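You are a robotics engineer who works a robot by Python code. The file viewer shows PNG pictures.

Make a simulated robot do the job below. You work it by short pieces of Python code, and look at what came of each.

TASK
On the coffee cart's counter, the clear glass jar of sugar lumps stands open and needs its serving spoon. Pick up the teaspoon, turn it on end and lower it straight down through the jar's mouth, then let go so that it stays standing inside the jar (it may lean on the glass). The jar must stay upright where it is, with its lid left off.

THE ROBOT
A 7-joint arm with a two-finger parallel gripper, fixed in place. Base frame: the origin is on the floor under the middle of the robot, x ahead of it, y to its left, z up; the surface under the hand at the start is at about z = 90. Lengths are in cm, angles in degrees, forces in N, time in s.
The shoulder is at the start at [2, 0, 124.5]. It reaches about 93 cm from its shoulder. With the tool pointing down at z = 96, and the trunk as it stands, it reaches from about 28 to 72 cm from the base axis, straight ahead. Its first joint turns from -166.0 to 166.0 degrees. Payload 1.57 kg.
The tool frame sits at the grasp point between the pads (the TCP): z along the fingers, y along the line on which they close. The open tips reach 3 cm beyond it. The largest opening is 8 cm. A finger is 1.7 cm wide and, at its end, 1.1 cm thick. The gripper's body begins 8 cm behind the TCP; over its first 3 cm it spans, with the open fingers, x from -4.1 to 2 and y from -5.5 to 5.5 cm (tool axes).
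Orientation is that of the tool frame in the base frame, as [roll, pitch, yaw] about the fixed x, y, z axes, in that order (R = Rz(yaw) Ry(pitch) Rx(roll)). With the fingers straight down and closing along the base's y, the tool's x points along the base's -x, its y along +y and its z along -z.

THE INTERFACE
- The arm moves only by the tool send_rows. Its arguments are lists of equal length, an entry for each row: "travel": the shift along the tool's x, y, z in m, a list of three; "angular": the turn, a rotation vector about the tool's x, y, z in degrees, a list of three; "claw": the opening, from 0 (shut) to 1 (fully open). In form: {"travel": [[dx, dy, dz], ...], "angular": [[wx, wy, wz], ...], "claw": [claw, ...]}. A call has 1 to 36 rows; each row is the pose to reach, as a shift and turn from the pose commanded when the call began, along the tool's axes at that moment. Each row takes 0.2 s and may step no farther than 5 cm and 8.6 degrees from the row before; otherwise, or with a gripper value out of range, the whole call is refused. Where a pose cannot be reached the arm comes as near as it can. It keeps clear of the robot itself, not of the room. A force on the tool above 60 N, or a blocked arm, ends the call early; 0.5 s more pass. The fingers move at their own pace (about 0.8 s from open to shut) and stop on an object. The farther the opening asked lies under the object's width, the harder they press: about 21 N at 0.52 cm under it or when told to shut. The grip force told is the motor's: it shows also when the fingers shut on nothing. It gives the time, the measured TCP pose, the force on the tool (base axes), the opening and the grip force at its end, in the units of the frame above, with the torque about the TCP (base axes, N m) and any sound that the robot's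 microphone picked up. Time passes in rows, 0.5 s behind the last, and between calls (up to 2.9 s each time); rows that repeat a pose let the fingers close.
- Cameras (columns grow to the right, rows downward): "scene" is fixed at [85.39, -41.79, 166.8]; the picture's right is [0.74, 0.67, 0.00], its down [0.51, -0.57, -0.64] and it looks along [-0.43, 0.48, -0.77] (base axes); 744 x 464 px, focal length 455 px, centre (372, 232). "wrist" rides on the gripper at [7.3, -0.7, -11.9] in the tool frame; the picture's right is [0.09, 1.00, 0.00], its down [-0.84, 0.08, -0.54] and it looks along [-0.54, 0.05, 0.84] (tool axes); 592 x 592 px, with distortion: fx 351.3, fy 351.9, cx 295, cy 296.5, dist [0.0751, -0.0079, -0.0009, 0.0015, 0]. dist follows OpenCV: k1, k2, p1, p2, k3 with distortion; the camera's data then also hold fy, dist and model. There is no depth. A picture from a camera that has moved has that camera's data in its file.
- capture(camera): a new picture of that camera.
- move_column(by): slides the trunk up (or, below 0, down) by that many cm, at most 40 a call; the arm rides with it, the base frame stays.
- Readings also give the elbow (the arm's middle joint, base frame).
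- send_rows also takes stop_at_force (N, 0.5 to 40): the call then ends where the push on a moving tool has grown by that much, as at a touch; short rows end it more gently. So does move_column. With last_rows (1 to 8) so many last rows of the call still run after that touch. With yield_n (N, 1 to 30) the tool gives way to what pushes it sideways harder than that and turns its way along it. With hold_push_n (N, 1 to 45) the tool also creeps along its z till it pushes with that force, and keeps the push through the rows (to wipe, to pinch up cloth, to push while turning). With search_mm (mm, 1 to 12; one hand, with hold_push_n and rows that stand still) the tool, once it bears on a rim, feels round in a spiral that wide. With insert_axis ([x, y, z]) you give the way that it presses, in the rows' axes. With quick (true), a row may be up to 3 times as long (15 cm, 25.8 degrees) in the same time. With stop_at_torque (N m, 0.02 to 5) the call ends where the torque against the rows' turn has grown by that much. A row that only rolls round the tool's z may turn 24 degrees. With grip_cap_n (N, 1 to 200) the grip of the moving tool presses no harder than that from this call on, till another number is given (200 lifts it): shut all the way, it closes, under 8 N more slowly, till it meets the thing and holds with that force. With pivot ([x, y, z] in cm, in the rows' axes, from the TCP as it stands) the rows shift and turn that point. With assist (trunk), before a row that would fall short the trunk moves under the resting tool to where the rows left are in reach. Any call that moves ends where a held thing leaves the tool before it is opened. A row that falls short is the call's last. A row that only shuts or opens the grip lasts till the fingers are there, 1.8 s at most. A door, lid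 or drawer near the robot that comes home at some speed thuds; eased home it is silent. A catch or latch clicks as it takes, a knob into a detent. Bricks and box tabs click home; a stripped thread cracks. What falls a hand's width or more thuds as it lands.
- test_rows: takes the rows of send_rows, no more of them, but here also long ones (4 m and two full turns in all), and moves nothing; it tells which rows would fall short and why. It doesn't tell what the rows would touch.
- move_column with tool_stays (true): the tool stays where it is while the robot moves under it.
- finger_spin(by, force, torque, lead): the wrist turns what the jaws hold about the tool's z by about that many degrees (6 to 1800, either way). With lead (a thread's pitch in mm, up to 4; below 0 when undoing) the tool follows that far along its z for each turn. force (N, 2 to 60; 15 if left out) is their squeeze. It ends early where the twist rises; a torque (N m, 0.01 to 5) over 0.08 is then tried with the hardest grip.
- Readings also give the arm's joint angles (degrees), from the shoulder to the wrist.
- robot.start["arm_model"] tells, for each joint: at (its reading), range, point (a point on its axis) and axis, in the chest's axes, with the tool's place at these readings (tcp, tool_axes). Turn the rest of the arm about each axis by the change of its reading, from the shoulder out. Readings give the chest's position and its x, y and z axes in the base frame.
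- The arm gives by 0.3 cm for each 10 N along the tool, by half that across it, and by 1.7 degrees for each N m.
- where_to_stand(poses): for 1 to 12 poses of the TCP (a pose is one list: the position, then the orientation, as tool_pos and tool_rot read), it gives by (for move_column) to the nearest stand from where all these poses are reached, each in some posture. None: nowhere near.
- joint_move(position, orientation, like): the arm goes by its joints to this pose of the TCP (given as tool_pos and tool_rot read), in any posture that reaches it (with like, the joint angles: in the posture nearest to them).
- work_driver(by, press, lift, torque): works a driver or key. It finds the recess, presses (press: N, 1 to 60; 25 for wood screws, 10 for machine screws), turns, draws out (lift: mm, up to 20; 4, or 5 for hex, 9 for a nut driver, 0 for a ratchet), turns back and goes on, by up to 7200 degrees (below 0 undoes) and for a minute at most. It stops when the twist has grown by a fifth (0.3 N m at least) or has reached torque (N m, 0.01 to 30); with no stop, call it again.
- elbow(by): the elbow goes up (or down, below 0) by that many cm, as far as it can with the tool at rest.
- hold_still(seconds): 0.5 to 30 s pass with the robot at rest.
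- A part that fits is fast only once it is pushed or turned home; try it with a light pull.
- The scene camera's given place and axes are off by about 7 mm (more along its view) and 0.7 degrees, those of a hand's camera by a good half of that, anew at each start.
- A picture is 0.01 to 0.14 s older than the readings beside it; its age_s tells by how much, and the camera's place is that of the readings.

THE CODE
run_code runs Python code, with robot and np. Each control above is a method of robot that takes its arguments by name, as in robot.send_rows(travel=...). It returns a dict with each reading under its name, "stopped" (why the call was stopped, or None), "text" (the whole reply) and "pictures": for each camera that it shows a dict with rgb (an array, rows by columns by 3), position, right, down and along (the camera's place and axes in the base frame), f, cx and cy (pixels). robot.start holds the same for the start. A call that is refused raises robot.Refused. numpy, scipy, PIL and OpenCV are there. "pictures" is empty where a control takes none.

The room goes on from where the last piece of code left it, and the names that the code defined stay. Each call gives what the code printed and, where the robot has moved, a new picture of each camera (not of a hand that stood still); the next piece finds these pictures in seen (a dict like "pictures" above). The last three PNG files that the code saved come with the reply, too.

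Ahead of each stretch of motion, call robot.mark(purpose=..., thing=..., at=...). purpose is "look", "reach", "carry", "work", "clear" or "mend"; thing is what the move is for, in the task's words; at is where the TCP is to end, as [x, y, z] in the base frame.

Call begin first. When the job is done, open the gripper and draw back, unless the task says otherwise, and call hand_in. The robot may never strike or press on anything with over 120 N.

Request:
begin()

```text
The code runs in /workdir/runs/start0.
t: 0.0
tool_pos: [49.8, -5.04, 120.64]
tool_rot: [180.0, 0.0, -180.0]
ft_force: [0.5, 0.6, 0.1]
torque: [-0.01, 0.02, -0.05]
gripper_width: 8.03
gripper_force: 0.0
joint angles: [14.0, 22.2, 10.3, 97.1, -4.4, 61.1, -2.2]
elbow: [18.31, -3.34, 156.67]
trunk travel left (down, up): [-42.5, 5.5]
chest position: [-0.02, -0.0, 124.61]
chest axes: [[1.0, -0.0002, 0.0], [0.0002, 1.0, 0.0], [0.0, 0.0, 1.0]]
at 0 s; pictures: scene, wrist
```

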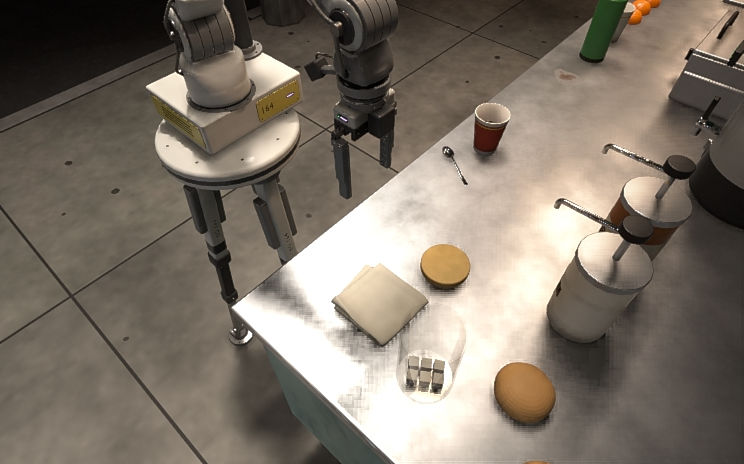

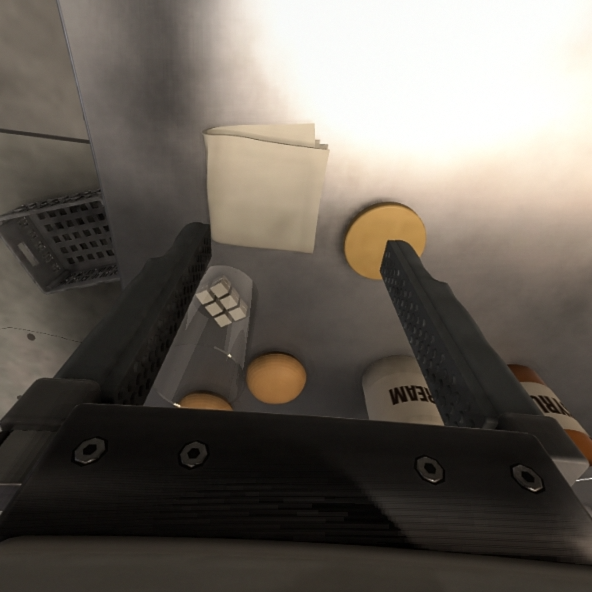

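```python
from PIL import Image
import cv2, json
s=robot.start
for k,v in s.items():
    if k!='pictures': print(k, v)
for c,p in s['pictures'].items():
    print(c,{k:v for k,v in p.items() if k!='rgb'})
def crop(img,box,scale,name):
    im=Image.fromarray(img).crop(box); im=im.resize((int(im.width*scale),int(im.height*scale)),Image.BICUBIC); im.save(name)
sc=s['pictures']['scene']['rgb']; wr=s['pictures']['wrist']['rgb']
crop(sc,(420,90,530,200),8,'a.png')
crop(sc,(370,290,500,420),7,'b.png')
crop(wr,(130,240,290,430),5,'c.png')
```

```text
stopped None
text t: 0.0
tool_pos: [49.8, -5.04, 120.64]
tool_rot: [180.0, 0.0, -180.0]
ft_force: [0.5, 0.6, 0.1]
torque: [-0.01, 0.02, -0.05]
gripper_width: 8.03
gripper_force: 0.0
joint angles: [14.0, 22.2, 10.3, 97.1, -4.4, 61.1, -2.2]
elbow: [18.31, -3.34, 156.67]
trunk travel left (down, up): [-42.5, 5.5]
chest position: [-0.02, -0.0, 124.61]
chest axes: [[1.0, -0.0002, 0.0], [0.0002, 1.0, 0.0], [0.0, 0.0, 1.0]]
t 0.0
tool_pos [49.8, -5.04, 120.64]
tool_rot [180.0, 0.0, -180.0]
ft_force [0.5, 0.6, 0.1]
torque [-0.01, 0.02, -0.05]
gripper_width 8.03
gripper_force 0.0
joint angles [14.0, 22.2, 10.3, 97.1, -4.4, 61.1, -2.2]
elbow [18.31, -3.34, 156.67]
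trunk travel left (down, up) [-42.5, 5.5]
chest position [-0.02, -0.0, 124.61]
chest axes [[1.0, -0.0002, 0.0], [0.0002, 1.0, 0.0], [0.0, 0.0, 1.0]]
arm_model {'at': [13.96, 22.18, 10.33, 97.13, -4.42, 61.09, -2.23], 'range': [[-164.0, 164.0], [-84.0, 118.0], [-147.0, 147.0], [2.0, 147.0], [-164.0, 164.0], [-115.0, 115.0], [-172.0, 172.0]], 'point': [[2.0, 0.0, -14.0], [2.0, 0.0, 0.0], [5.96, -0.98, 10.0], [18.36, -3.43, 32.07], [29.51, -4.13, 29.79], [49.74, -4.92, 18.62], [49.74, -4.91, 11.62]], 'axis': [[0.0, 0.0, -1.0], [0.2412, 0.9705, 0.0], [0.3663, -0.091, 0.926], [0.076, 0.9948, 0.0677], [0.8748, -0.034, -0.4833], [0.0389, 0.9992, 0.0002], [0.0001, 0.0002, -1.0]], 'slides': [False, False, False, False, False, False, False], 'tcp': [49.74, -4.91, -3.88], 'tool_axes': [[-1.0, 0.0, -0.0001], [0.0, 1.0, 0.0002], [0.0001, 0.0002, -1.0]]}
scene {'position': array([ 85.39, -41.79, 166.8 ]), 'right': array([0.7448, 0.6673, 0.    ]), 'down': array([ 0.5123, -0.5717, -0.6409]), 'along': array([-0.4277,  0.4773, -0.7676]), 'f': 455.2, 'cx': 372.0, 'cy': 232.0, 'age_s': 0.092}
wrist {'position': array([ 42.26,  -5.53, 132.57]), 'right': array([-0.0919,  0.9958, -0.0013]), 'down': array([0.8365, 0.0779, 0.5424]), 'along': array([ 0.5402,  0.0486, -0.8401]), 'f': 351.3, 'cx': 295.0, 'cy': 296.5, 'fy': 351.9, 'dist': array([ 0.0751, -0.0079, -0.0009,  0.0015,  0.    ]), 'model': 'radial', 'age_s': 0.108}
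at 0 s; pictures: a.png, b.png, c.png
```

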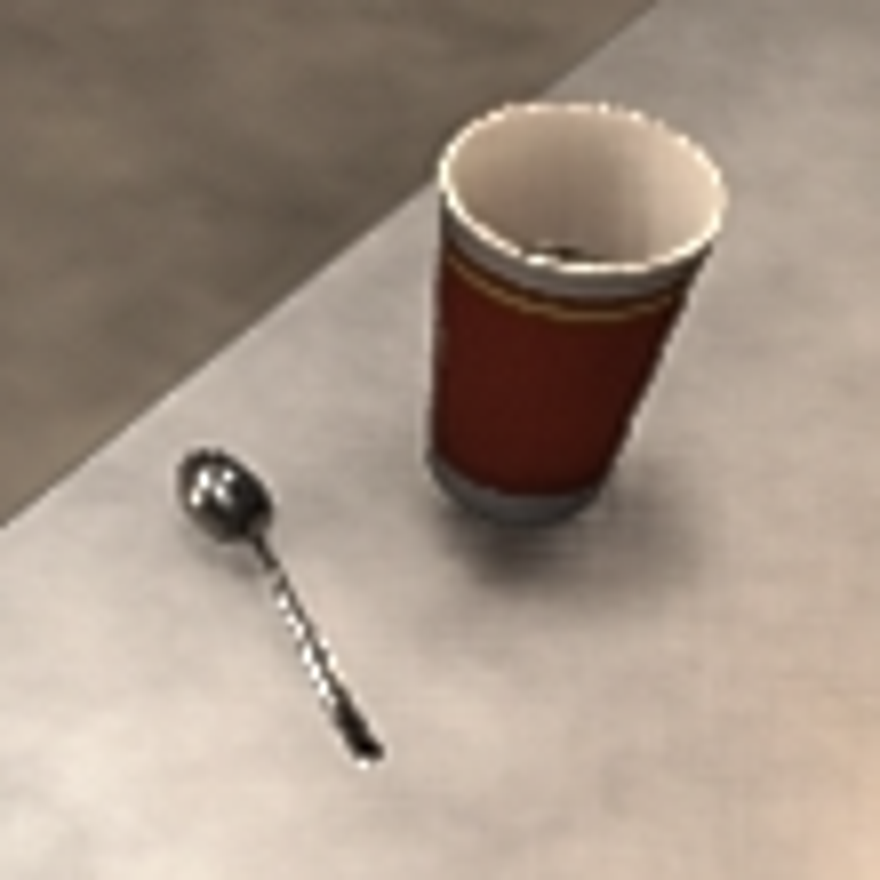

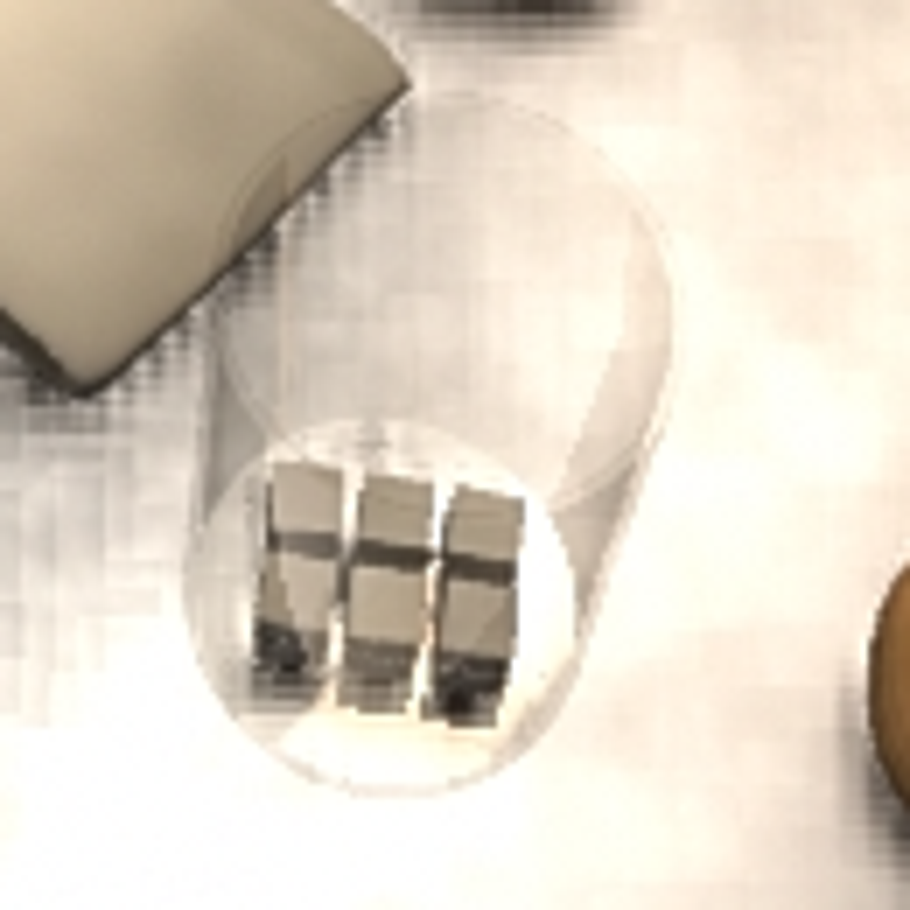

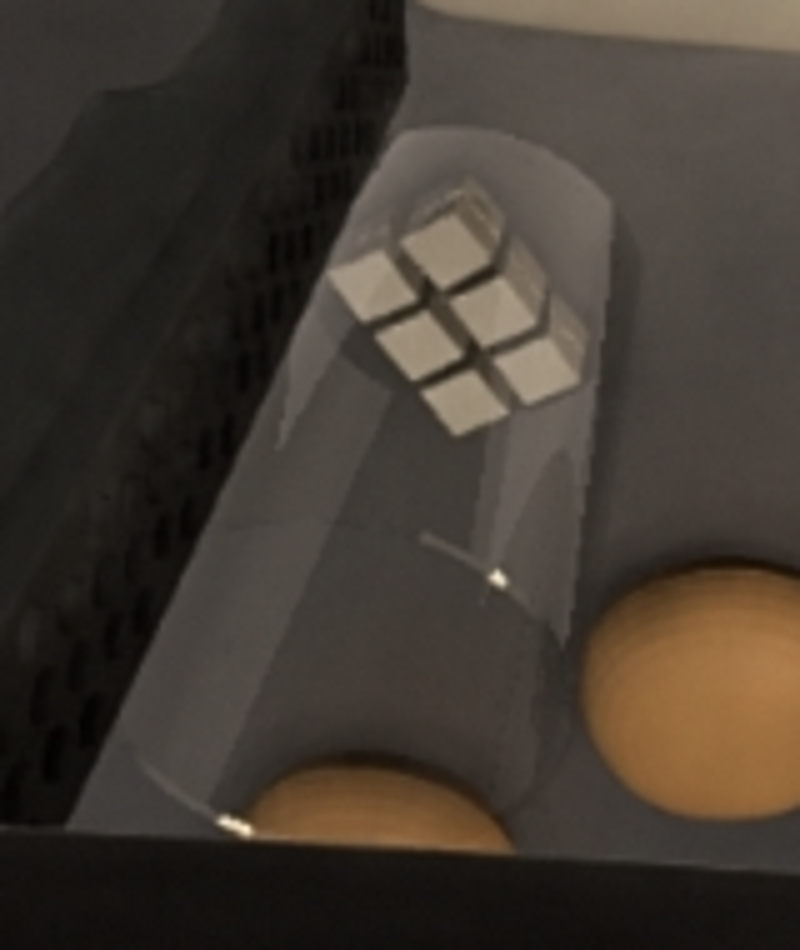

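```python
from scipy.spatial.transform import Rotation as Rot
from scipy.optimize import least_squares
S0=s['pictures']['scene']; W0=s['pictures']['wrist']
def Kd(p):
    K=np.array([[p['f'],0,p['cx']],[0,p.get('fy',p['f']),p['cy']],[0,0,1.]]); return K,np.array(p.get('dist',np.zeros(5)),float)
def Rc(p): return np.array([p['right'],p['down'],p['along']],float)
def ray(p,u,v):
    K,d=Kd(p); n=cv2.undistortPoints(np.array([[[u,v]]],float),K,d)[0,0]
    r=Rc(p).T@np.array([n[0],n[1],1]); return np.array(p['position'],float), r/np.linalg.norm(r)
def onz(p,u,v,z):
    o,r=ray(p,u,v); return o+r*(z-o[2])/r[2]
def proj(p,X):
    X=np.atleast_2d(np.array(X,float)); K,d=Kd(p)
    Xc=(X-p['position'])@Rc(p).T
    return cv2.projectPoints(Xc,np.zeros(3),np.zeros(3),K,d)[0][:,0]
def tri(*obs):
    A=np.zeros((3,3));b=np.zeros(3);rs=[]
    for p,u,v in obs:
        o,r=ray(p,u,v);M=np.eye(3)-np.outer(r,r);A+=M;b+=M@o;rs.append((o,M))
    X=np.linalg.solve(A,b); return X.round(2),[round(float(np.linalg.norm(M@(X-o))),2) for o,M in rs]
print('lid',tri((S0,445.5,264),(W0,385.5,241)))
print('lumps',tri((S0,370+392/7,290+563/7),(W0,130+455/5,240+328/5)))
print('napkin corner',tri((S0,428.5,301.5),(W0,314,252)), tri((S0,382,345),(W0,212,241)))
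print('bun',tri((S0,524.5,392),(W0,276,378)))
for z in (90,91):
    print(z,'spoon tip',onz(S0,420+195/8,90+452/8,z),'bowl',onz(S0,420+225/8,90+497/8,z),'end',onz(S0,420+373/8,90+762/8,z),'cup',onz(S0,420+515/8,90+470/8,z))
    print('jar base',onz(S0,424.3,376.7,z), 'edge',onz(S0,233,306,z),onz(S0,450,135,z),onz(S0,380,450,z))
for z in (100,102,104,106): print(z,onz(S0,433.6,333.6,z))
```

```text
lid (array([59.94,  8.17, 91.13]), [0.71, 0.71])
lumps (array([ 70.91, -12.78,  92.44]), [0.6, 0.6])
napkin corner (array([62.51, -0.73, 90.55]), [0.61, 0.61]) (array([ 61.88, -13.84,  91.36]), [0.66, 0.66])
bun (array([85.32, -4.34, 91.3 ]), [0.54, 0.54])
90 spoon tip [37.27225527 40.1789051  90.        ] bowl [39.31532491 39.00428415 90.        ] end [49.76974831 32.04996791 90.        ] cup [45.5339798  46.37013563 90.        ]
jar base [ 71.21526533 -12.35850724  90.        ] edge [ 35.01302545 -25.88060065  90.        ] [35.58256286 45.04354105 90.        ] [ 73.29217485 -26.40657097  90.        ]
91 spoon tip [37.89878841 39.11160164 91.        ] bowl [39.91525558 37.95227524 91.        ] end [50.23355367 31.08851    91.        ] cup [46.05293839 45.22221719 91.        ]
jar base [ 71.39983218 -12.7417298   91.        ] edge [ 35.66897564 -26.08775429  91.        ] [36.2310972  43.91289598 91.        ] [ 73.44969862 -26.60687603  91.        ]
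100 [ 69.79741557  -9.51409434 100.        ]
102 [ 70.26425941 -10.48043882 102.        ]
104 [ 70.73110326 -11.4467833  104.        ]
106 [ 71.1979471  -12.41312778 106.        ]
at 0 s; pictures: none, as the robot has not moved
```

```python
crop(sc,(530,120,744,350),4,'a.png')
crop(sc,(295,30,425,210),5,'b.png')
crop(wr,(0,180,592,480),2,'c.png')
for name,(u,v) in dict(creambase=(580,312),syrupbase=(622,245),lid=(445,268),bun=(524,394)).items(): print(name,onz(S0,u,v,90).round(1))
for name,(u,v) in dict(creamtop=(613,262),creamknob=(636,228),creamspout=(559,201),syruptop=(656,200),syrupknob=(680,165),syrupspout=(607,146)).items():
    print(name,[onz(S0,u,v,z).round(1).tolist() for z in (108,112,116,120)])
print(proj(S0,[[49.8,-5.04-4.55,117.64],[49.8,-5.04+4.55,117.64]]))
print(proj(W0,[[49.8-.85,-5.04-4.0,117.64],[49.8+.85,-5.04-4.0,117.64],[49.8-.85,-5.04+4.0,117.64],[49.8+.85,-5.04+4.0,117.64]]))
```

```text
creambase [85.6 17.7 90. ]
syrupbase [85.  39.1 90. ]
lid [60.3  8.8 90. ]
bun [85.6 -3.5 90. ]
creamtop [[85.4, 15.8, 108.0], [85.4, 11.9, 112.0], [85.4, 7.9, 116.0], [85.4, 4.0, 120.0]]
creamknob [[85.4, 25.3, 108.0], [85.4, 20.7, 112.0], [85.4, 16.2, 116.0], [85.4, 11.6, 120.0]]
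creamspout [[72.7, 22.4, 108.0], [73.5, 18.0, 112.0], [74.4, 13.7, 116.0], [75.3, 9.3, 120.0]]
syruptop [[85.5, 34.2, 108.0], [85.5, 29.0, 112.0], [85.5, 23.9, 116.0], [85.5, 18.7, 120.0]]
syrupknob [[85.5, 46.7, 108.0], [85.5, 40.7, 112.0], [85.5, 34.6, 116.0], [85.4, 28.6, 120.0]]
syrupspout [[72.7, 42.8, 108.0], [73.5, 37.0, 112.0], [74.4, 31.3, 116.0], [75.3, 25.5, 120.0]]
[[338.55344445 197.79075294]
 [378.59006156 167.24730104]]
[[204.5583148  234.9712281 ]
 [206.37586212 268.17892427]
 [378.7202122  249.9316826 ]
 [370.91052892 281.56540091]]
at 0 s; pictures: a.png, b.png, c.png
```

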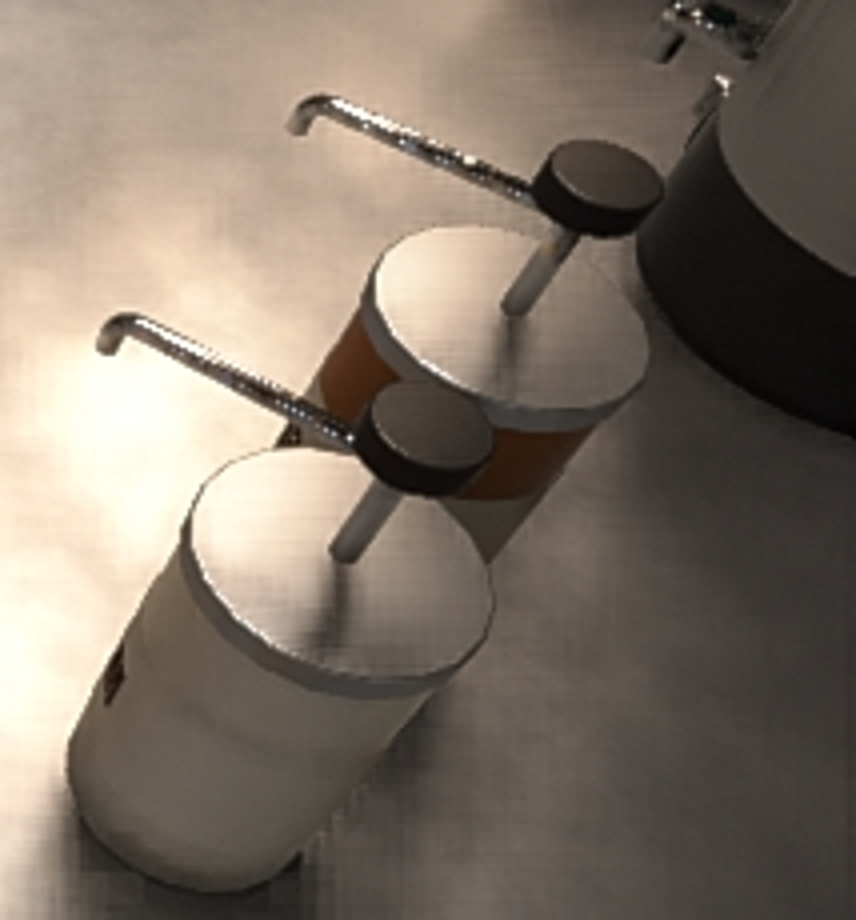

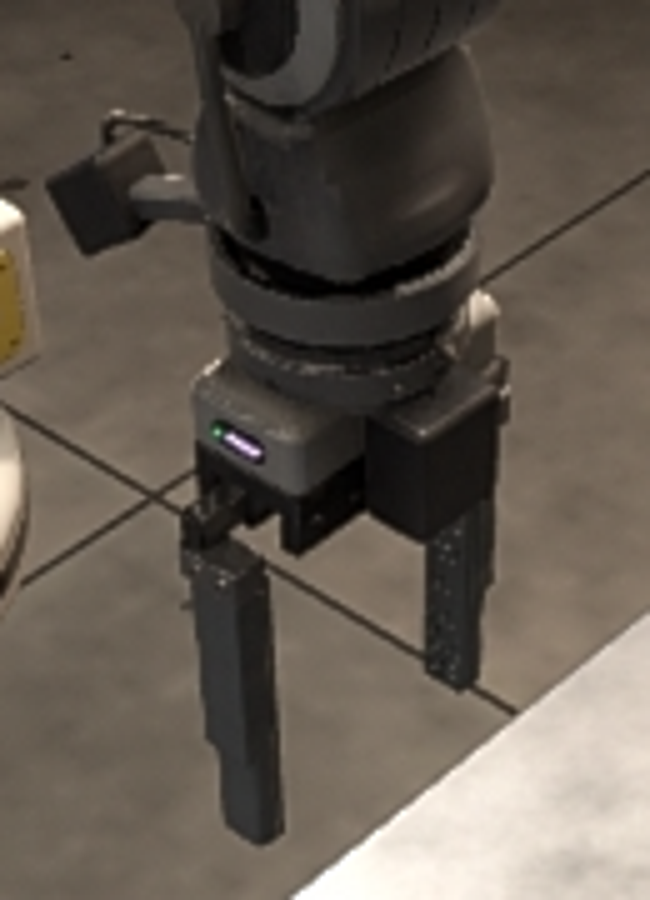

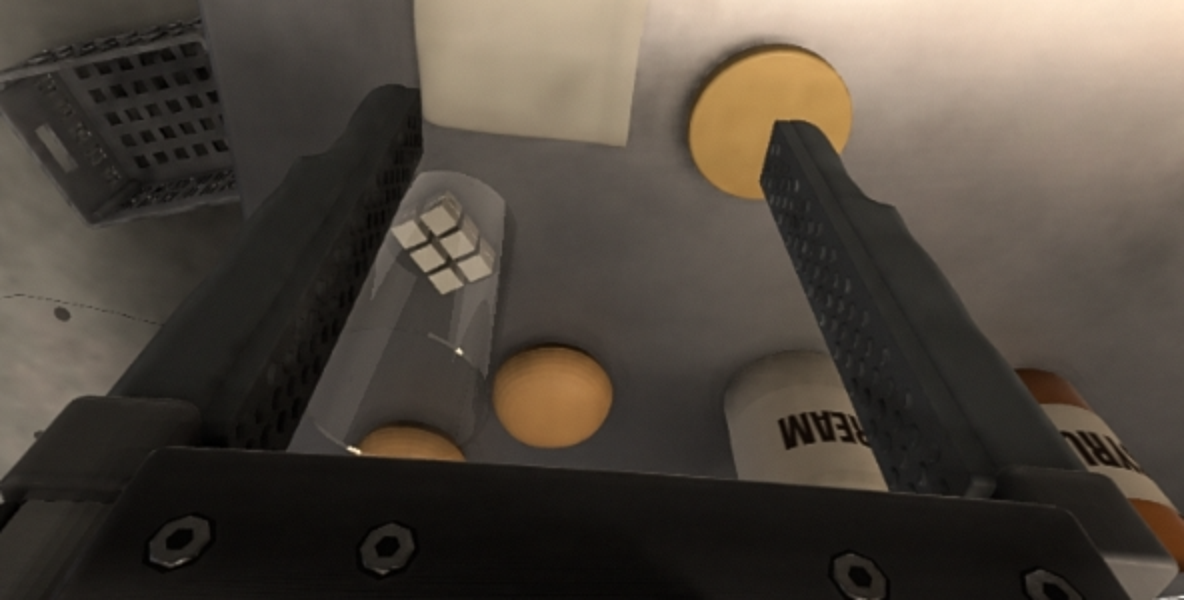

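```python
from scipy.spatial.transform import Slerp
from scipy.interpolate import CubicSpline
def Rof(r): return Rot.from_euler('xyz',r,degrees=True).as_matrix()
def eul(R): return Rot.from_matrix(R).as_euler('xyz',degrees=True)
def Rtool(az,tilt):
    # az: heading of the bowl side (tool +x when upright); tilt>0: fingers lean toward that heading
    b=np.array([np.cos(np.radians(az)),np.sin(np.radians(az)),0]);up=np.array([0,0,1.]);t=np.radians(tilt)
    x=np.cos(t)*b+np.sin(t)*up; z=np.sin(t)*b-np.cos(t)*up
    return np.array([x,np.cross(z,x),z]).T
cmd={'p':np.array([49.8,-5.04,120.64]),'R':Rtool(180,0),'c':1.0}
def mkrows(P,Rs,C):
    tr=[(cmd['R'].T@(p-cmd['p'])/100).tolist() for p in P]
    an=[Rot.from_matrix(cmd['R'].T@R).as_rotvec(degrees=True).tolist() for R in Rs]
    return dict(travel=tr,angular=an,claw=[float(c) for c in C])
def steps(P,Rs):
    P=[cmd['p']]+list(P);Rs=[cmd['R']]+list(Rs)
    return max(np.linalg.norm(P[i+1]-P[i]) for i in range(len(P)-1)),max(np.degrees(Rot.from_matrix(Rs[i].T@Rs[i+1]).magnitude()) for i in range(len(P)-1))
log=[]
def go(P,Rs,C,**kw):
    r=robot.send_rows(**mkrows(P,Rs,C),**kw); print(r['text']); log.append(r)
    if r['stopped']: cmd.update(p=np.array(r['tool_pos']),R=Rof(r['tool_rot']),c=C[-1])
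    else: cmd.update(p=np.array(P[-1]),R=Rs[-1],c=C[-1])
    return r
def ease(n):
    t=np.arange(1,n+1)/n; return 0.5*(t+ (0.5-0.5*np.cos(np.pi*t)))*0.6+0.4*(3*t**2-2*t**3)
def bez(ctrl,t):
    c=[np.array(x,float) for x in ctrl]
    while len(c)>1: c=[(1-t)*c[i]+t*c[i+1] for i in range(len(c)-1)]
    return c[0]
tip=onz(S0,420+195/8-7,90+452/8+1,90.8); end=onz(S0,420+373/8-7,90+762/8+1,90.4)
b=tip-end;b[2]=0;L=np.linalg.norm(b);b/=L;az=np.degrees(np.arctan2(b[1],b[0]));print(tip,end,L,az)
TILT=42
Rg=Rtool(az,TILT); G=end+3.3*b; Pg=G-2.6*Rg[:,2]; Ppre=Pg+np.array([0,0,7.])-2*b
print(Pg,Ppre,eul(Rg))
n=16;ts=ease(n)
P=[bez([cmd['p'],cmd['p']+[-1,16,-2],Ppre+[0,-6,8],Ppre],t) for t in ts]
Rs=[Rtool(180+(az-180)*t,TILT*t) for t in ts]; C=[1-0.55*t for t in ts]
print(steps(P,Rs))
print(robot.test_rows(**mkrows(P+[Pg],Rs+[Rg],C+[.45]))['text'])
Rj=Rtool(170,TILT-90)
print(robot.where_to_stand(poses=[list(Pg)+list(eul(Rg)),list(Ppre)+list(eul(Rg)),[68.5,-12.7,123]+list(eul(Rj)),[68.5,-12.7,105]+list(eul(Rj))])['text'])
```

```text
[36.66670678 37.79947013 90.8       ] [48.90410098 30.2669437  90.4       ] 14.369856336845684 148.38630966015373
[47.57538054 31.08481568 92.33217655] [49.27858395 30.03643687 99.33217655] [180.         -42.         148.38630966]
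(np.float64(3.770612416812523), np.float64(4.484769614296342))
every row is in reach
by: -10.0
at 0 s; pictures: scene, wrist
```

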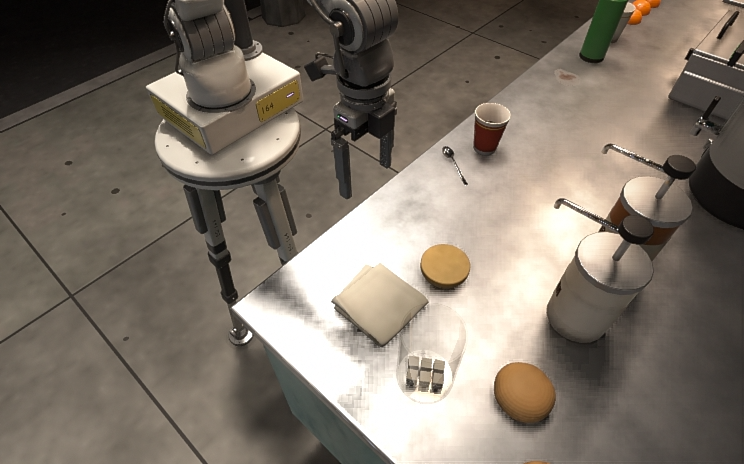

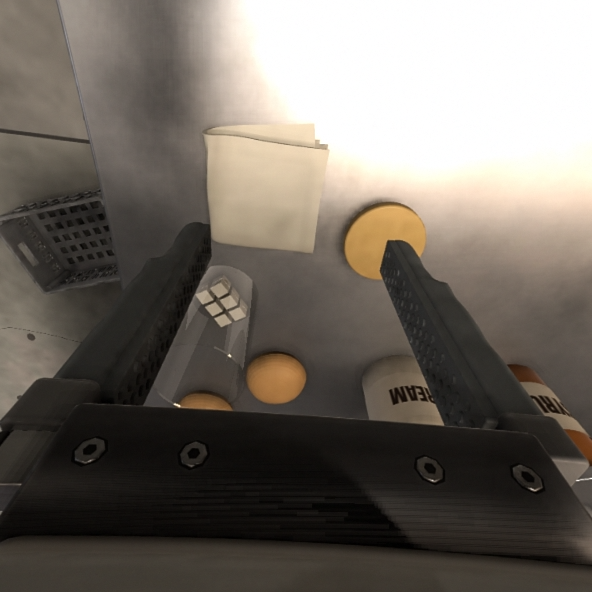

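```python
for nm,pp,RR in [('g',Pg,Rg),('pre',Ppre,Rg),('hi',[68.5,-12.7,123],Rj),('lo',[68.5,-12.7,105],Rj)]:
    print(nm,robot.where_to_stand(poses=[list(pp)+list(eul(RR))])['text'], 'wrist',(np.array(pp)-22.5*RR[:,2]).round(1), np.linalg.norm(np.array(pp)-22.5*RR[:,2]-[2,0,124.6]).round(1))
for p,R in zip(P,Rs): print(p.round(1),(p-22.5*R[:,2]).round(1))
PP=P+[Pg,Pg+[0,0,10],np.array([52,15,120.]),np.array([68.5,-12.7,123]),np.array([68.5,-12.7,105])]
RR=Rs+[Rg,Rg,Rtool(160,-10),Rj,Rj]
print(robot.test_rows(**mkrows(PP,RR,[.4]*len(PP)))['text'])
```

```text
g by: -10.0 wrist [ 60.4  23.2 109.1] 64.7
pre by: 0.0 wrist [ 62.1  22.1 116.1] 64.6
hi by: 0.0 wrist [ 52.   -9.8 138.1] 52.7
lo by: 0.0 wrist [ 52.   -9.8 120.1] 51.2
[ 49.7  -3.8 120.5] [ 50.2  -3.8 143. ]
[ 49.6  -1.9 120.1] [ 50.7  -1.9 142.6]
[ 49.5   0.5 119.6] [ 51.5   0.4 142. ]
[ 49.4   3.4 118.7] [ 52.4   3.1 141. ]
[ 49.3   6.5 117.5] [ 53.4   5.9 139.6]
[ 49.2   9.8 116. ] [ 54.5   8.8 137.9]
[ 49.2  13.1 114.2] [ 55.7  11.5 135.7]
[ 49.2  16.2 112.2] [ 56.9  14.1 133.2]
[ 49.2  19.2 110.1] [ 58.   16.2 130.6]
[ 49.2  21.9 107.9] [ 59.1  18.1 127.8]
[ 49.2  24.2 105.8] [ 59.9  19.5 125.1]
[ 49.2  26.1 103.9] [ 60.7  20.6 122.5]
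[ 49.3  27.6 102.3] [ 61.2  21.3 120.3]
[ 49.3  28.8 101. ] [ 61.7  21.7 118.4]
[ 49.3  29.6 100. ] [ 61.9  22.  117. ]
[49.3 30.  99.3] [ 62.1  22.1 116.1]
every row is in reach
at 0 s; pictures: scene, wrist
```

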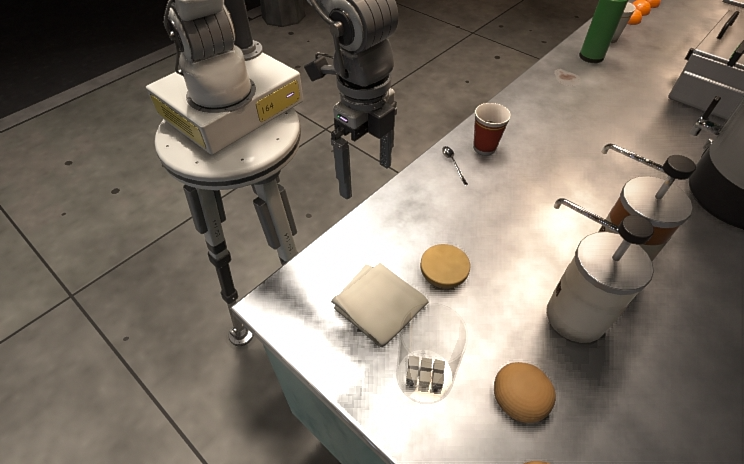

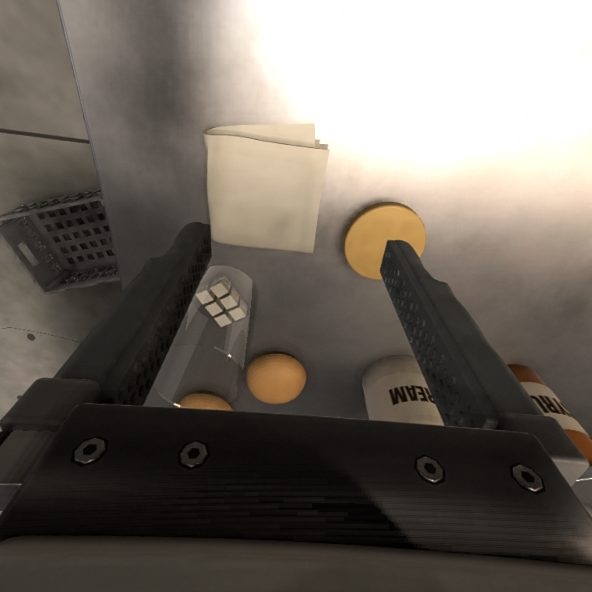

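```python
TILT=40
Rg=Rtool(az,TILT); Pg=G-2.6*Rg[:,2]; Ppre=Pg+np.array([0,0,6.5])-1.0*b
n=15;ts=ease(n)
P=[bez([cmd['p'],cmd['p']+[-1,16,-2],Ppre+[0,-5,8],Ppre],t) for t in ts]
Rs=[Rtool(180+(az-180)*t,TILT*t) for t in ts]; C=[1-0.55*t for t in ts]
print(steps(P,Rs))
robot.mark(purpose='reach',thing='teaspoon',at=Ppre.round(1).tolist())
r=go(P,Rs,C)
```

```text
(np.float64(4.193799555729501), np.float64(4.654550659710583))
t: 3.4
tool_pos: [48.38, 30.73, 98.8]
tool_rot: [180.0, -39.9, 148.5]
ft_force: [-0.2, 0.3, -0.1]
torque: [0.0, 0.01, 0.0]
gripper_width: 3.61
gripper_force: 0.1
joint angles: [-13.4, 68.7, 16.3, 61.8, 16.8, 75.8, 46.5]
elbow: [35.84, 9.16, 134.59]
joints allow a turn about the tool's z of: [140.0, -250.0]
trunk travel left (down, up): [-42.5, 5.5]
chest position: [-0.02, 0.01, 124.61]
chest axes: [[1.0, 0.0, 0.0], [0.0, 1.0, -0.0001], [0.0, 0.0001, 1.0]]
at 3 s; pictures: scene, wrist
```

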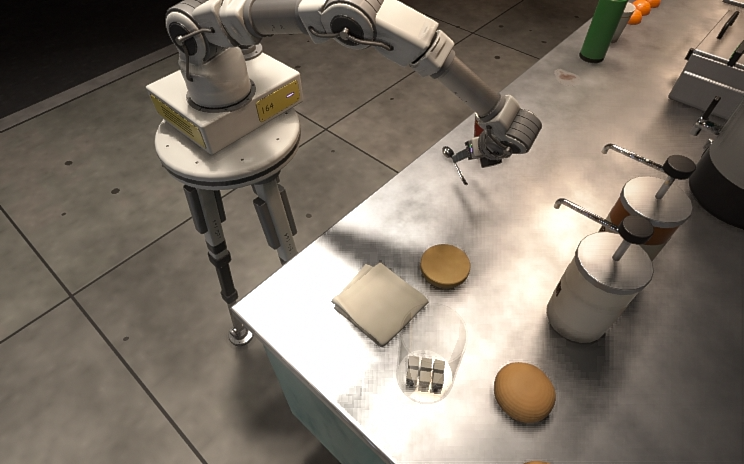

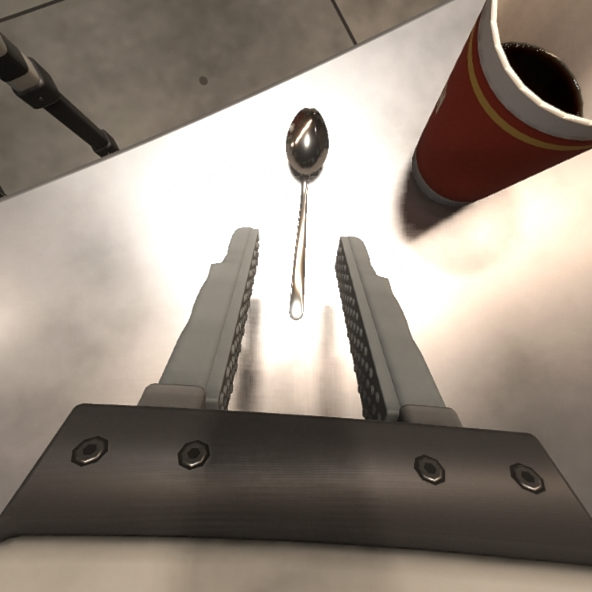

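```python
W1=seen['wrist'];S1=seen['scene'];r1=r
print({k:v for k,v in W1.items() if k!='rgb'})
crop(W1['rgb'],(220,90,380,340),4,'a.png')
crop(W1['rgb'],(220,210,380,330),7,'b.png')
crop(S1['rgb'],(430,110,530,200),9,'c.png')
for z in (90,90.5,91): print(z,onz(W1,309,108,z).round(2),onz(W1,296.3,319.5,z).round(2))
print(tri((W1,309,108),(S0,420+195/8,90+452/8)),tri((W1,296.3,319.5),(S0,420+373/8,90+762/8)))
```

```text
{'position': array([ 49.63,  29.15, 112.61]), 'right': array([0.4607, 0.8856, 0.0587]), 'down': array([ 0.8837, -0.4516, -0.1227]), 'along': array([-0.0822,  0.1084, -0.9907]), 'f': 351.3, 'cx': 295.0, 'cy': 296.5, 'fy': 351.9, 'dist': array([ 0.0751, -0.0079, -0.0009,  0.0015,  0.    ]), 'model': 'radial', 'age_s': 0.118}
90 [36.72 38.43 90.  ] [49.11 31.01 90.  ]
90.5 [37.   38.23 90.5 ] [49.13 30.97 90.5 ]
91 [37.29 38.02 91.  ] [49.14 30.93 91.  ]
(array([38.74, 37.2 , 92.92]), [0.31, 0.31]) (array([49.6 , 31.19, 90.64]), [0.53, 0.53])
at 3 s; pictures: a.png, b.png, c.png
```

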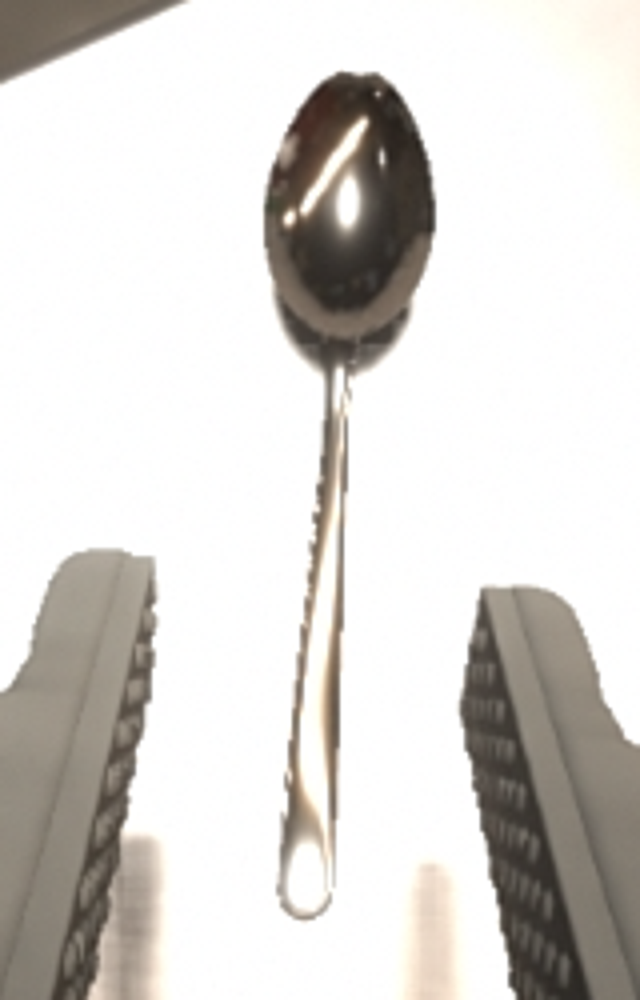

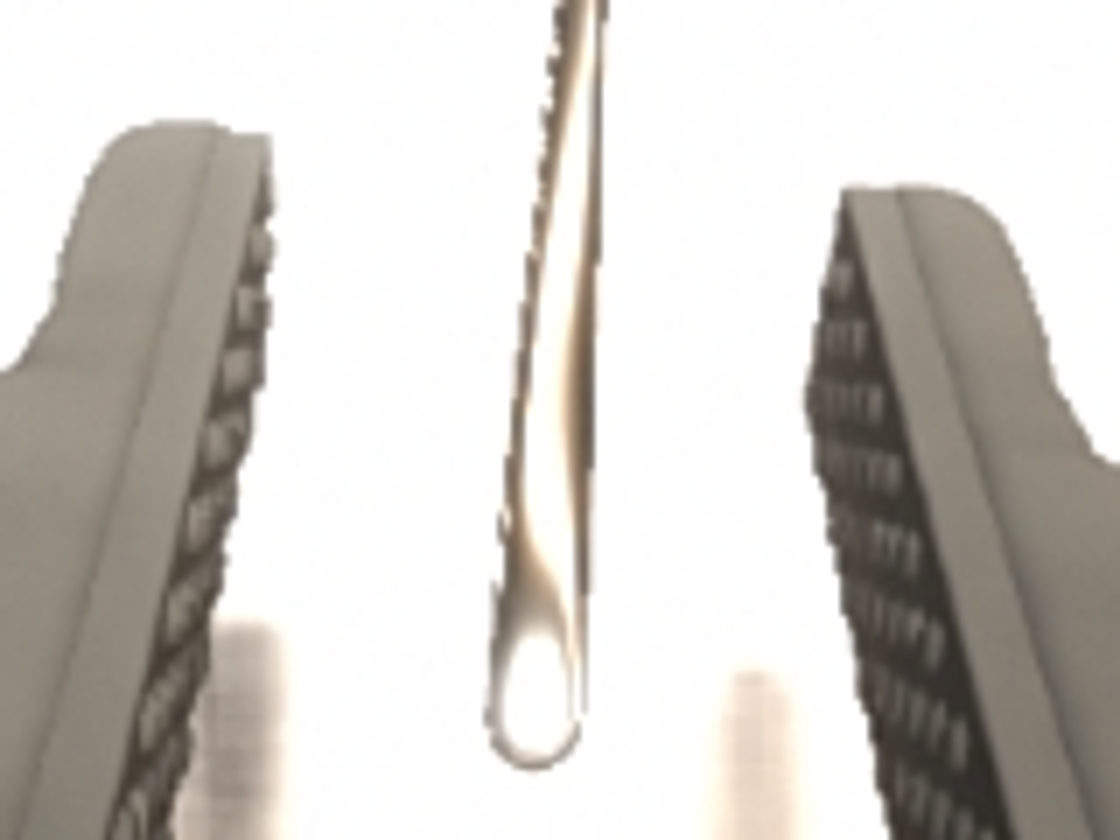

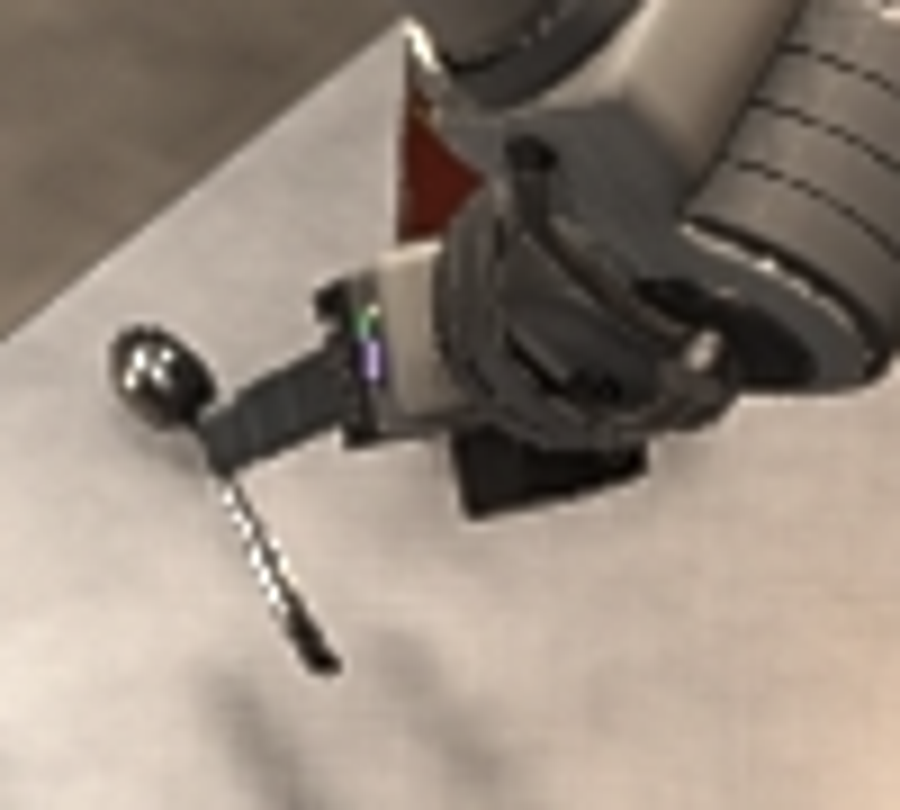

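```python
T0=(np.array([49.8,-5.04,120.64]),Rtool(180,0)); T1=(np.array(r1['tool_pos']),Rof(r1['tool_rot']))
def fixS(x):
    p=dict(S0); R=Rot.from_rotvec(x[3:6],degrees=True).as_matrix()@Rc(S0)
    p.update(position=S0['position']+x[:3],right=R[0],down=R[1],along=R[2]); return p
def fixW(W,x):
    p=dict(W); R0=Rc(W); R=Rot.from_rotvec(x[3:6],degrees=True).as_matrix()@R0
    p.update(position=W['position']+R0.T@x[:3],right=R[0],down=R[1],along=R[2]); return p
sb=lambda X,Y:(370+X/7,290+Y/7); wc=lambda X,Y:(130+X/5,240+Y/5)
feats={'A':[('S',sb(306,498)),('W0',wc(446,250))],'C':[('S',sb(487,525)),('W0',wc(538,370))],'D':[('S',sb(299,591)),('W0',wc(374,287))],'F':[('S',sb(479,618)),('W0',wc(464,402))],
'lid':[('S',(445.5,264.5)),('W0',(385.5,243))],'nap':[('S',sb(410,85)),('W0',(313.5,252.5))],
'stip':[('S',(420+192/8,90+452/8)),('W1',(309.3,108))],'send':[('S',(420+373/8,90+764/8)),('W1',(296.2,319.8))],'neck':[('S',(420+256/8,90+542/8)),('W1',(305.3,175))]}
names=list(feats); Ws={'W0':W0,'W1':W1}
X0=np.array([tri(*[((S0 if c=='S' else Ws[c]),*uv) for c,uv in feats[k]])[0] for k in names])
def tp(T,v): return T[0]+T[1]@np.array(v,float)
def res(x):
    S=fixS(x[:6]); cams={'S':S,**{k:fixW(W,x[6:12]) for k,W in Ws.items()}}; hw,dy,tz=x[12:15]; X=x[15:].reshape(-1,3); o=[]
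    o+=list(x[:3]/[.45,.45,.45])+list(x[3:6]/.45)+list(x[6:9]/.25)+list(x[9:12]/.25)+[(hw-.8)/.08,dy/.08,(tz-3)/.08]
    for k,Xk in zip(names,X):
        for c,uv in feats[k]: o+=list((proj(cams[c],Xk)[0]-uv)/(0.7 if c=='S' else 1.0))
    for c,T,v,uv,sg in [('W0',T0,[hw,-4.015-dy,tz],(209.5,224),1),('W0',T0,[hw,4.015+dy,tz],(387.5,240.5),1),('W0',T0,[-hw,-4.015-dy,tz],(211,256),2),('W0',T0,[-hw,4.015+dy,tz],(380.5,271),2),
        ('W1',T1,[hw,-1.805-dy,tz],(258.6,229.3),1),('W1',T1,[hw,1.805+dy,tz],(340.7,237),1),('W1',T1,[-hw,1.805+dy,tz],(335.1,266.4),2),
        ('S',T0,[0,-4.55,3],(345.6,196),1),('S',T0,[0,4.55,3],(386,165.5),1),('S',T1,[0,-2.35,3],(430+212/9,110+450/9),1)]:
        o+=list((proj(cams[c],tp(T,v))[0]-uv)/sg)
    return np.array(o)
x0=np.r_[np.zeros(12),.8,0,3,X0.ravel()]
sol=least_squares(res,x0);x=sol.x;cov=np.linalg.inv(sol.jac.T@sol.jac);sd=np.sqrt(np.diag(cov))
np.set_printoptions(suppress=True,precision=2,linewidth=150)
print(x[:15],sol.cost);print(res(x))
for i,k in enumerate(names): print(k,x[15+3*i:18+3*i],sd[15+3*i:18+3*i])
cal=x.copy(); Sc=fixS(cal[:6]); W1c=fixW(W1,cal[6:12]); W0c=fixW(W0,cal[6:12])
```

```text
[-0.51 -0.63  0.11  0.22  0.17 -0.09 -0.18  0.45  0.06  0.09  0.16  0.11  0.79  0.06  3.02] 17.125071005996034
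[-1.12 -1.39  0.24  0.49  0.38 -0.21 -0.72  1.79  0.24  0.34  0.63  0.44 -0.11  0.76  0.25 -0.07  0.02  0.06  0.05  0.11 -0.05 -0.11 -0.09 -0.03
  0.01  0.02  0.02  0.04 -0.02 -0.04 -0.03 -0.15  0.1   0.13  0.1   0.08 -0.04 -0.07 -0.05  0.61  0.62 -0.14 -0.24 -0.08 -0.02  0.02  0.02 -0.29
 -0.18  0.07  0.09 -1.72  0.98 -2.03  0.18 -0.83  0.29 -1.37 -0.11  2.24 -0.19  1.96 -0.77  1.02  0.28 -0.39 -0.03 -1.2  -0.09  1.11 -0.37]
A [ 68.25 -13.6   93.07] [0.18 0.15 0.31]
C [ 71.95 -11.19  93.04] [0.19 0.16 0.32]
D [ 69.59 -15.55  93.09] [0.19 0.15 0.32]
F [ 73.2  -13.22  93.13] [0.2  0.16 0.32]
lid [60.01  7.08 92.04] [0.14 0.2  0.33]
nap [62.52 -1.62 91.13] [0.15 0.17 0.33]
stip [37.74 37.48 91.13] [0.32 0.25 0.53]
send [49.45 30.55 90.13] [0.09 0.09 0.34]
neck [41.67 35.15 91.35] [0.2  0.17 0.47]
at 3 s; pictures: none, as the robot has not moved
```

```python
def circ(c,r,z,n=360):
    a=np.linspace(0,2*np.pi,n);return np.c_[c[0]+r*np.cos(a),c[1]+r*np.sin(a),np.full(n,z)]
def dist2(p,C,uv):
    q=proj(p,C);return np.min(np.linalg.norm(q-np.array(uv),axis=1))
rimS=[sb(*q) for q in [(440,90),(350,108),(270,172),(228,255),(560,125),(640,205),(672,310),(660,400),(625,470)]]
rimW=[wc(*q) for q in [(230,527),(330,520),(430,540),(497,578),(565,650),(570,735),(510,810)]]
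baseS=[sb(*q) for q in [(183,590),(205,690),(280,770),(385,797),(480,778),(550,715)]]
baseW=[wc(*q) for q in [(400,135),(450,126),(510,135),(570,165),(610,205)]]
def rj(y):
    C=circ(y[:2],y[2],y[3],1500);B=circ(y[:2],y[2],y[4],1500)
    return [dist2(Sc,C,q) for q in rimS]+[dist2(W0c,C,q) for q in rimW]+[dist2(Sc,B,q) for q in baseS]+[dist2(W0c,B,q) for q in baseW]
so=least_squares(rj,[70.7,-13.3,4.7,105,90],diff_step=1e-3);print(so.x,np.array(rj(so.x)));J=so.x
def overlay(p,box,scale,curves,name,gain=None):
    im=np.array(Image.fromarray(p['rgb']).crop(box).resize((int((box[2]-box[0])*scale),int((box[3]-box[1])*scale)),Image.BICUBIC))
    if gain: im=np.clip((im.astype(float)-gain[0])*gain[1],0,255).astype(np.uint8)
    for C in curves:
        for q in (proj(p,C)-box[:2])*scale: cv2.circle(im,(int(q[0]),int(q[1])),1,(255,0,0),-1)
    Image.fromarray(im).save(name)
cs=[circ(J,J[2],J[3],50),circ(J,J[2],J[4],50)]
overlay(Sc,(370,290,500,420),7,cs,'a.png');overlay(W0c,(130,240,290,430),5,cs,'b.png',(20,2.2))
```

```text
[ 70.76 -13.38   4.8  106.47  90.41] [0.9  0.26 1.04 0.86 0.63 0.42 1.45 0.88 1.18 0.57 0.72 0.05 0.11 1.29 0.69 0.14 0.85 1.16 1.05 0.09 0.25 0.38 0.19 0.13 0.07 0.41 0.7 ]
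at 3 s; pictures: a.png, b.png
```

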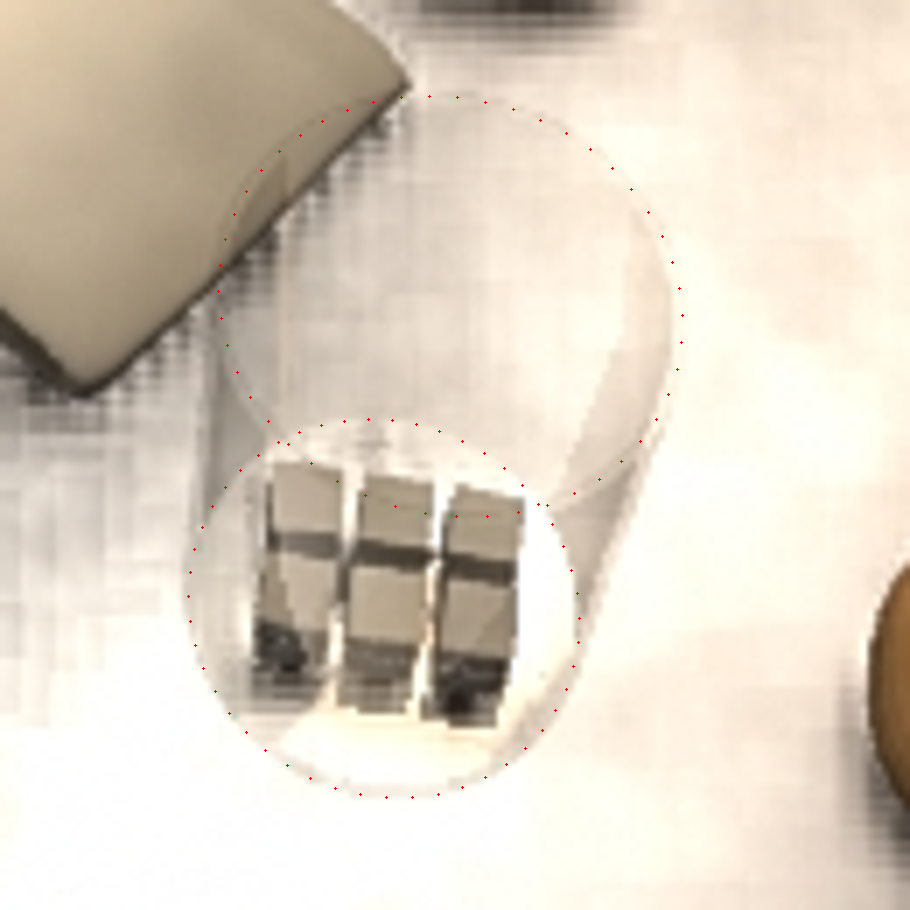

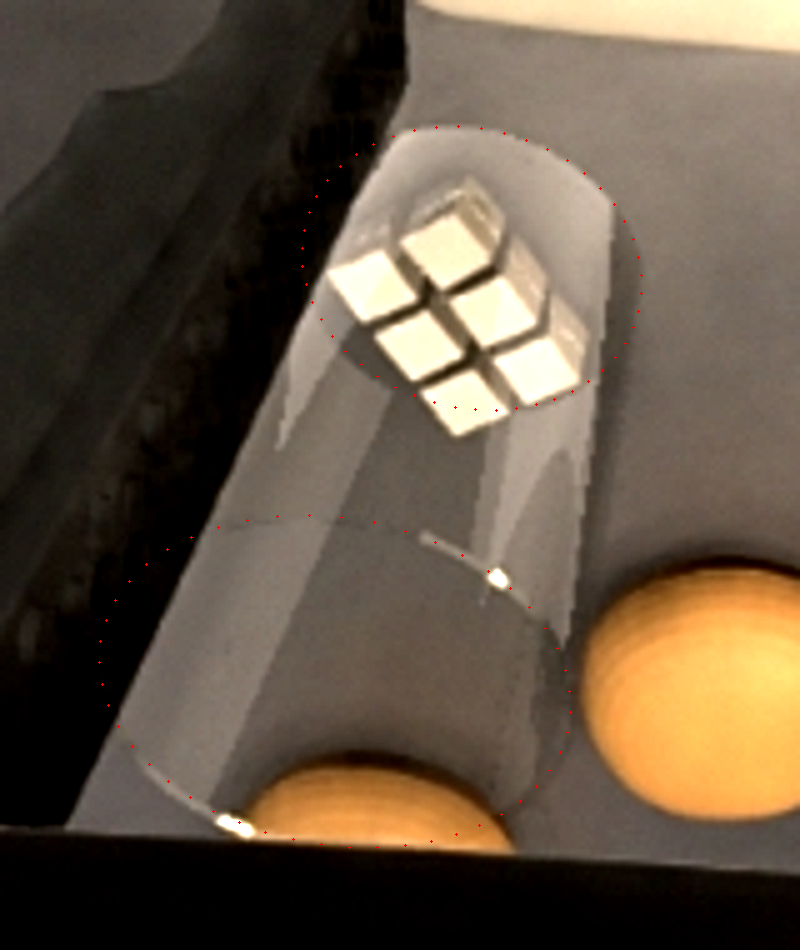

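```python
end=onz(W1c,296.2,319.8,90.35);neck=onz(W1c,305.3,175,91.2);tip=onz(W1c,309.3,108,91.2)
b=tip-end;b[2]=0;L=np.linalg.norm(b);b/=L;az=np.degrees(np.arctan2(b[1],b[0]));print(end,neck,tip,L,az)
TILT=48;Rg=Rtool(az,TILT);Kt=np.array([-0.8,0,3.0])
K=end+2.5*b;K[2]=91.4
Pl=K-Rg@Kt
n=7;ts=ease(n);sl=Slerp([0,1],Rot.from_matrix([cmd['R'],Rg]))
P=[cmd['p']+(Pl-cmd['p'])*t for t in ts];Rs=[sl(t).as_matrix() for t in ts];C=[.45-.15*t for t in ts]
print(Pl,steps(P,Rs),Pl-22.5*Rg[:,2])
t=robot.test_rows(**mkrows(P+[Pl-[0,0,1.8],Pl+[0,0,8]],Rs+[Rg,Rg],C+[.3,.3]))['text'];print(t)
if 'every row' in t:
    robot.mark(purpose='reach',thing='teaspoon',at=(Pl-[0,0,1.2]).round(1).tolist())
    r2=go(P,Rs,C)
```

```text
[49.45 30.53 90.35] [41.6  35.19 91.2 ] [37.79 37.45 91.2 ] 13.552337124047977 149.32038936304826
[48.76 30.95 94.  ] (np.float64(0.9576778625957788), np.float64(1.5685235818742878)) [ 63.14  22.41 109.06]
every row is in reach
t: 5.4
tool_pos: [48.85, 31.02, 93.89]
tool_rot: [179.7, -47.9, 149.5]
ft_force: [-0.1, -0.5, 0.1]
torque: [0.0, -0.01, 0.02]
gripper_width: 2.35
gripper_force: 0.2
joint angles: [-13.2, 81.6, 17.8, 47.0, 18.1, 84.4, 44.5]
elbow: [37.09, 9.27, 126.44]
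joints allow a turn about the tool's z of: [140.0, -240.0]
trunk travel left (down, up): [-42.5, 5.5]
chest position: [-0.01, -0.0, 124.61]
chest axes: [[1.0, 0.0, -0.0001], [0.0, 1.0, 0.0], [0.0001, 0.0, 1.0]]
at 5 s; pictures: scene, wrist
```

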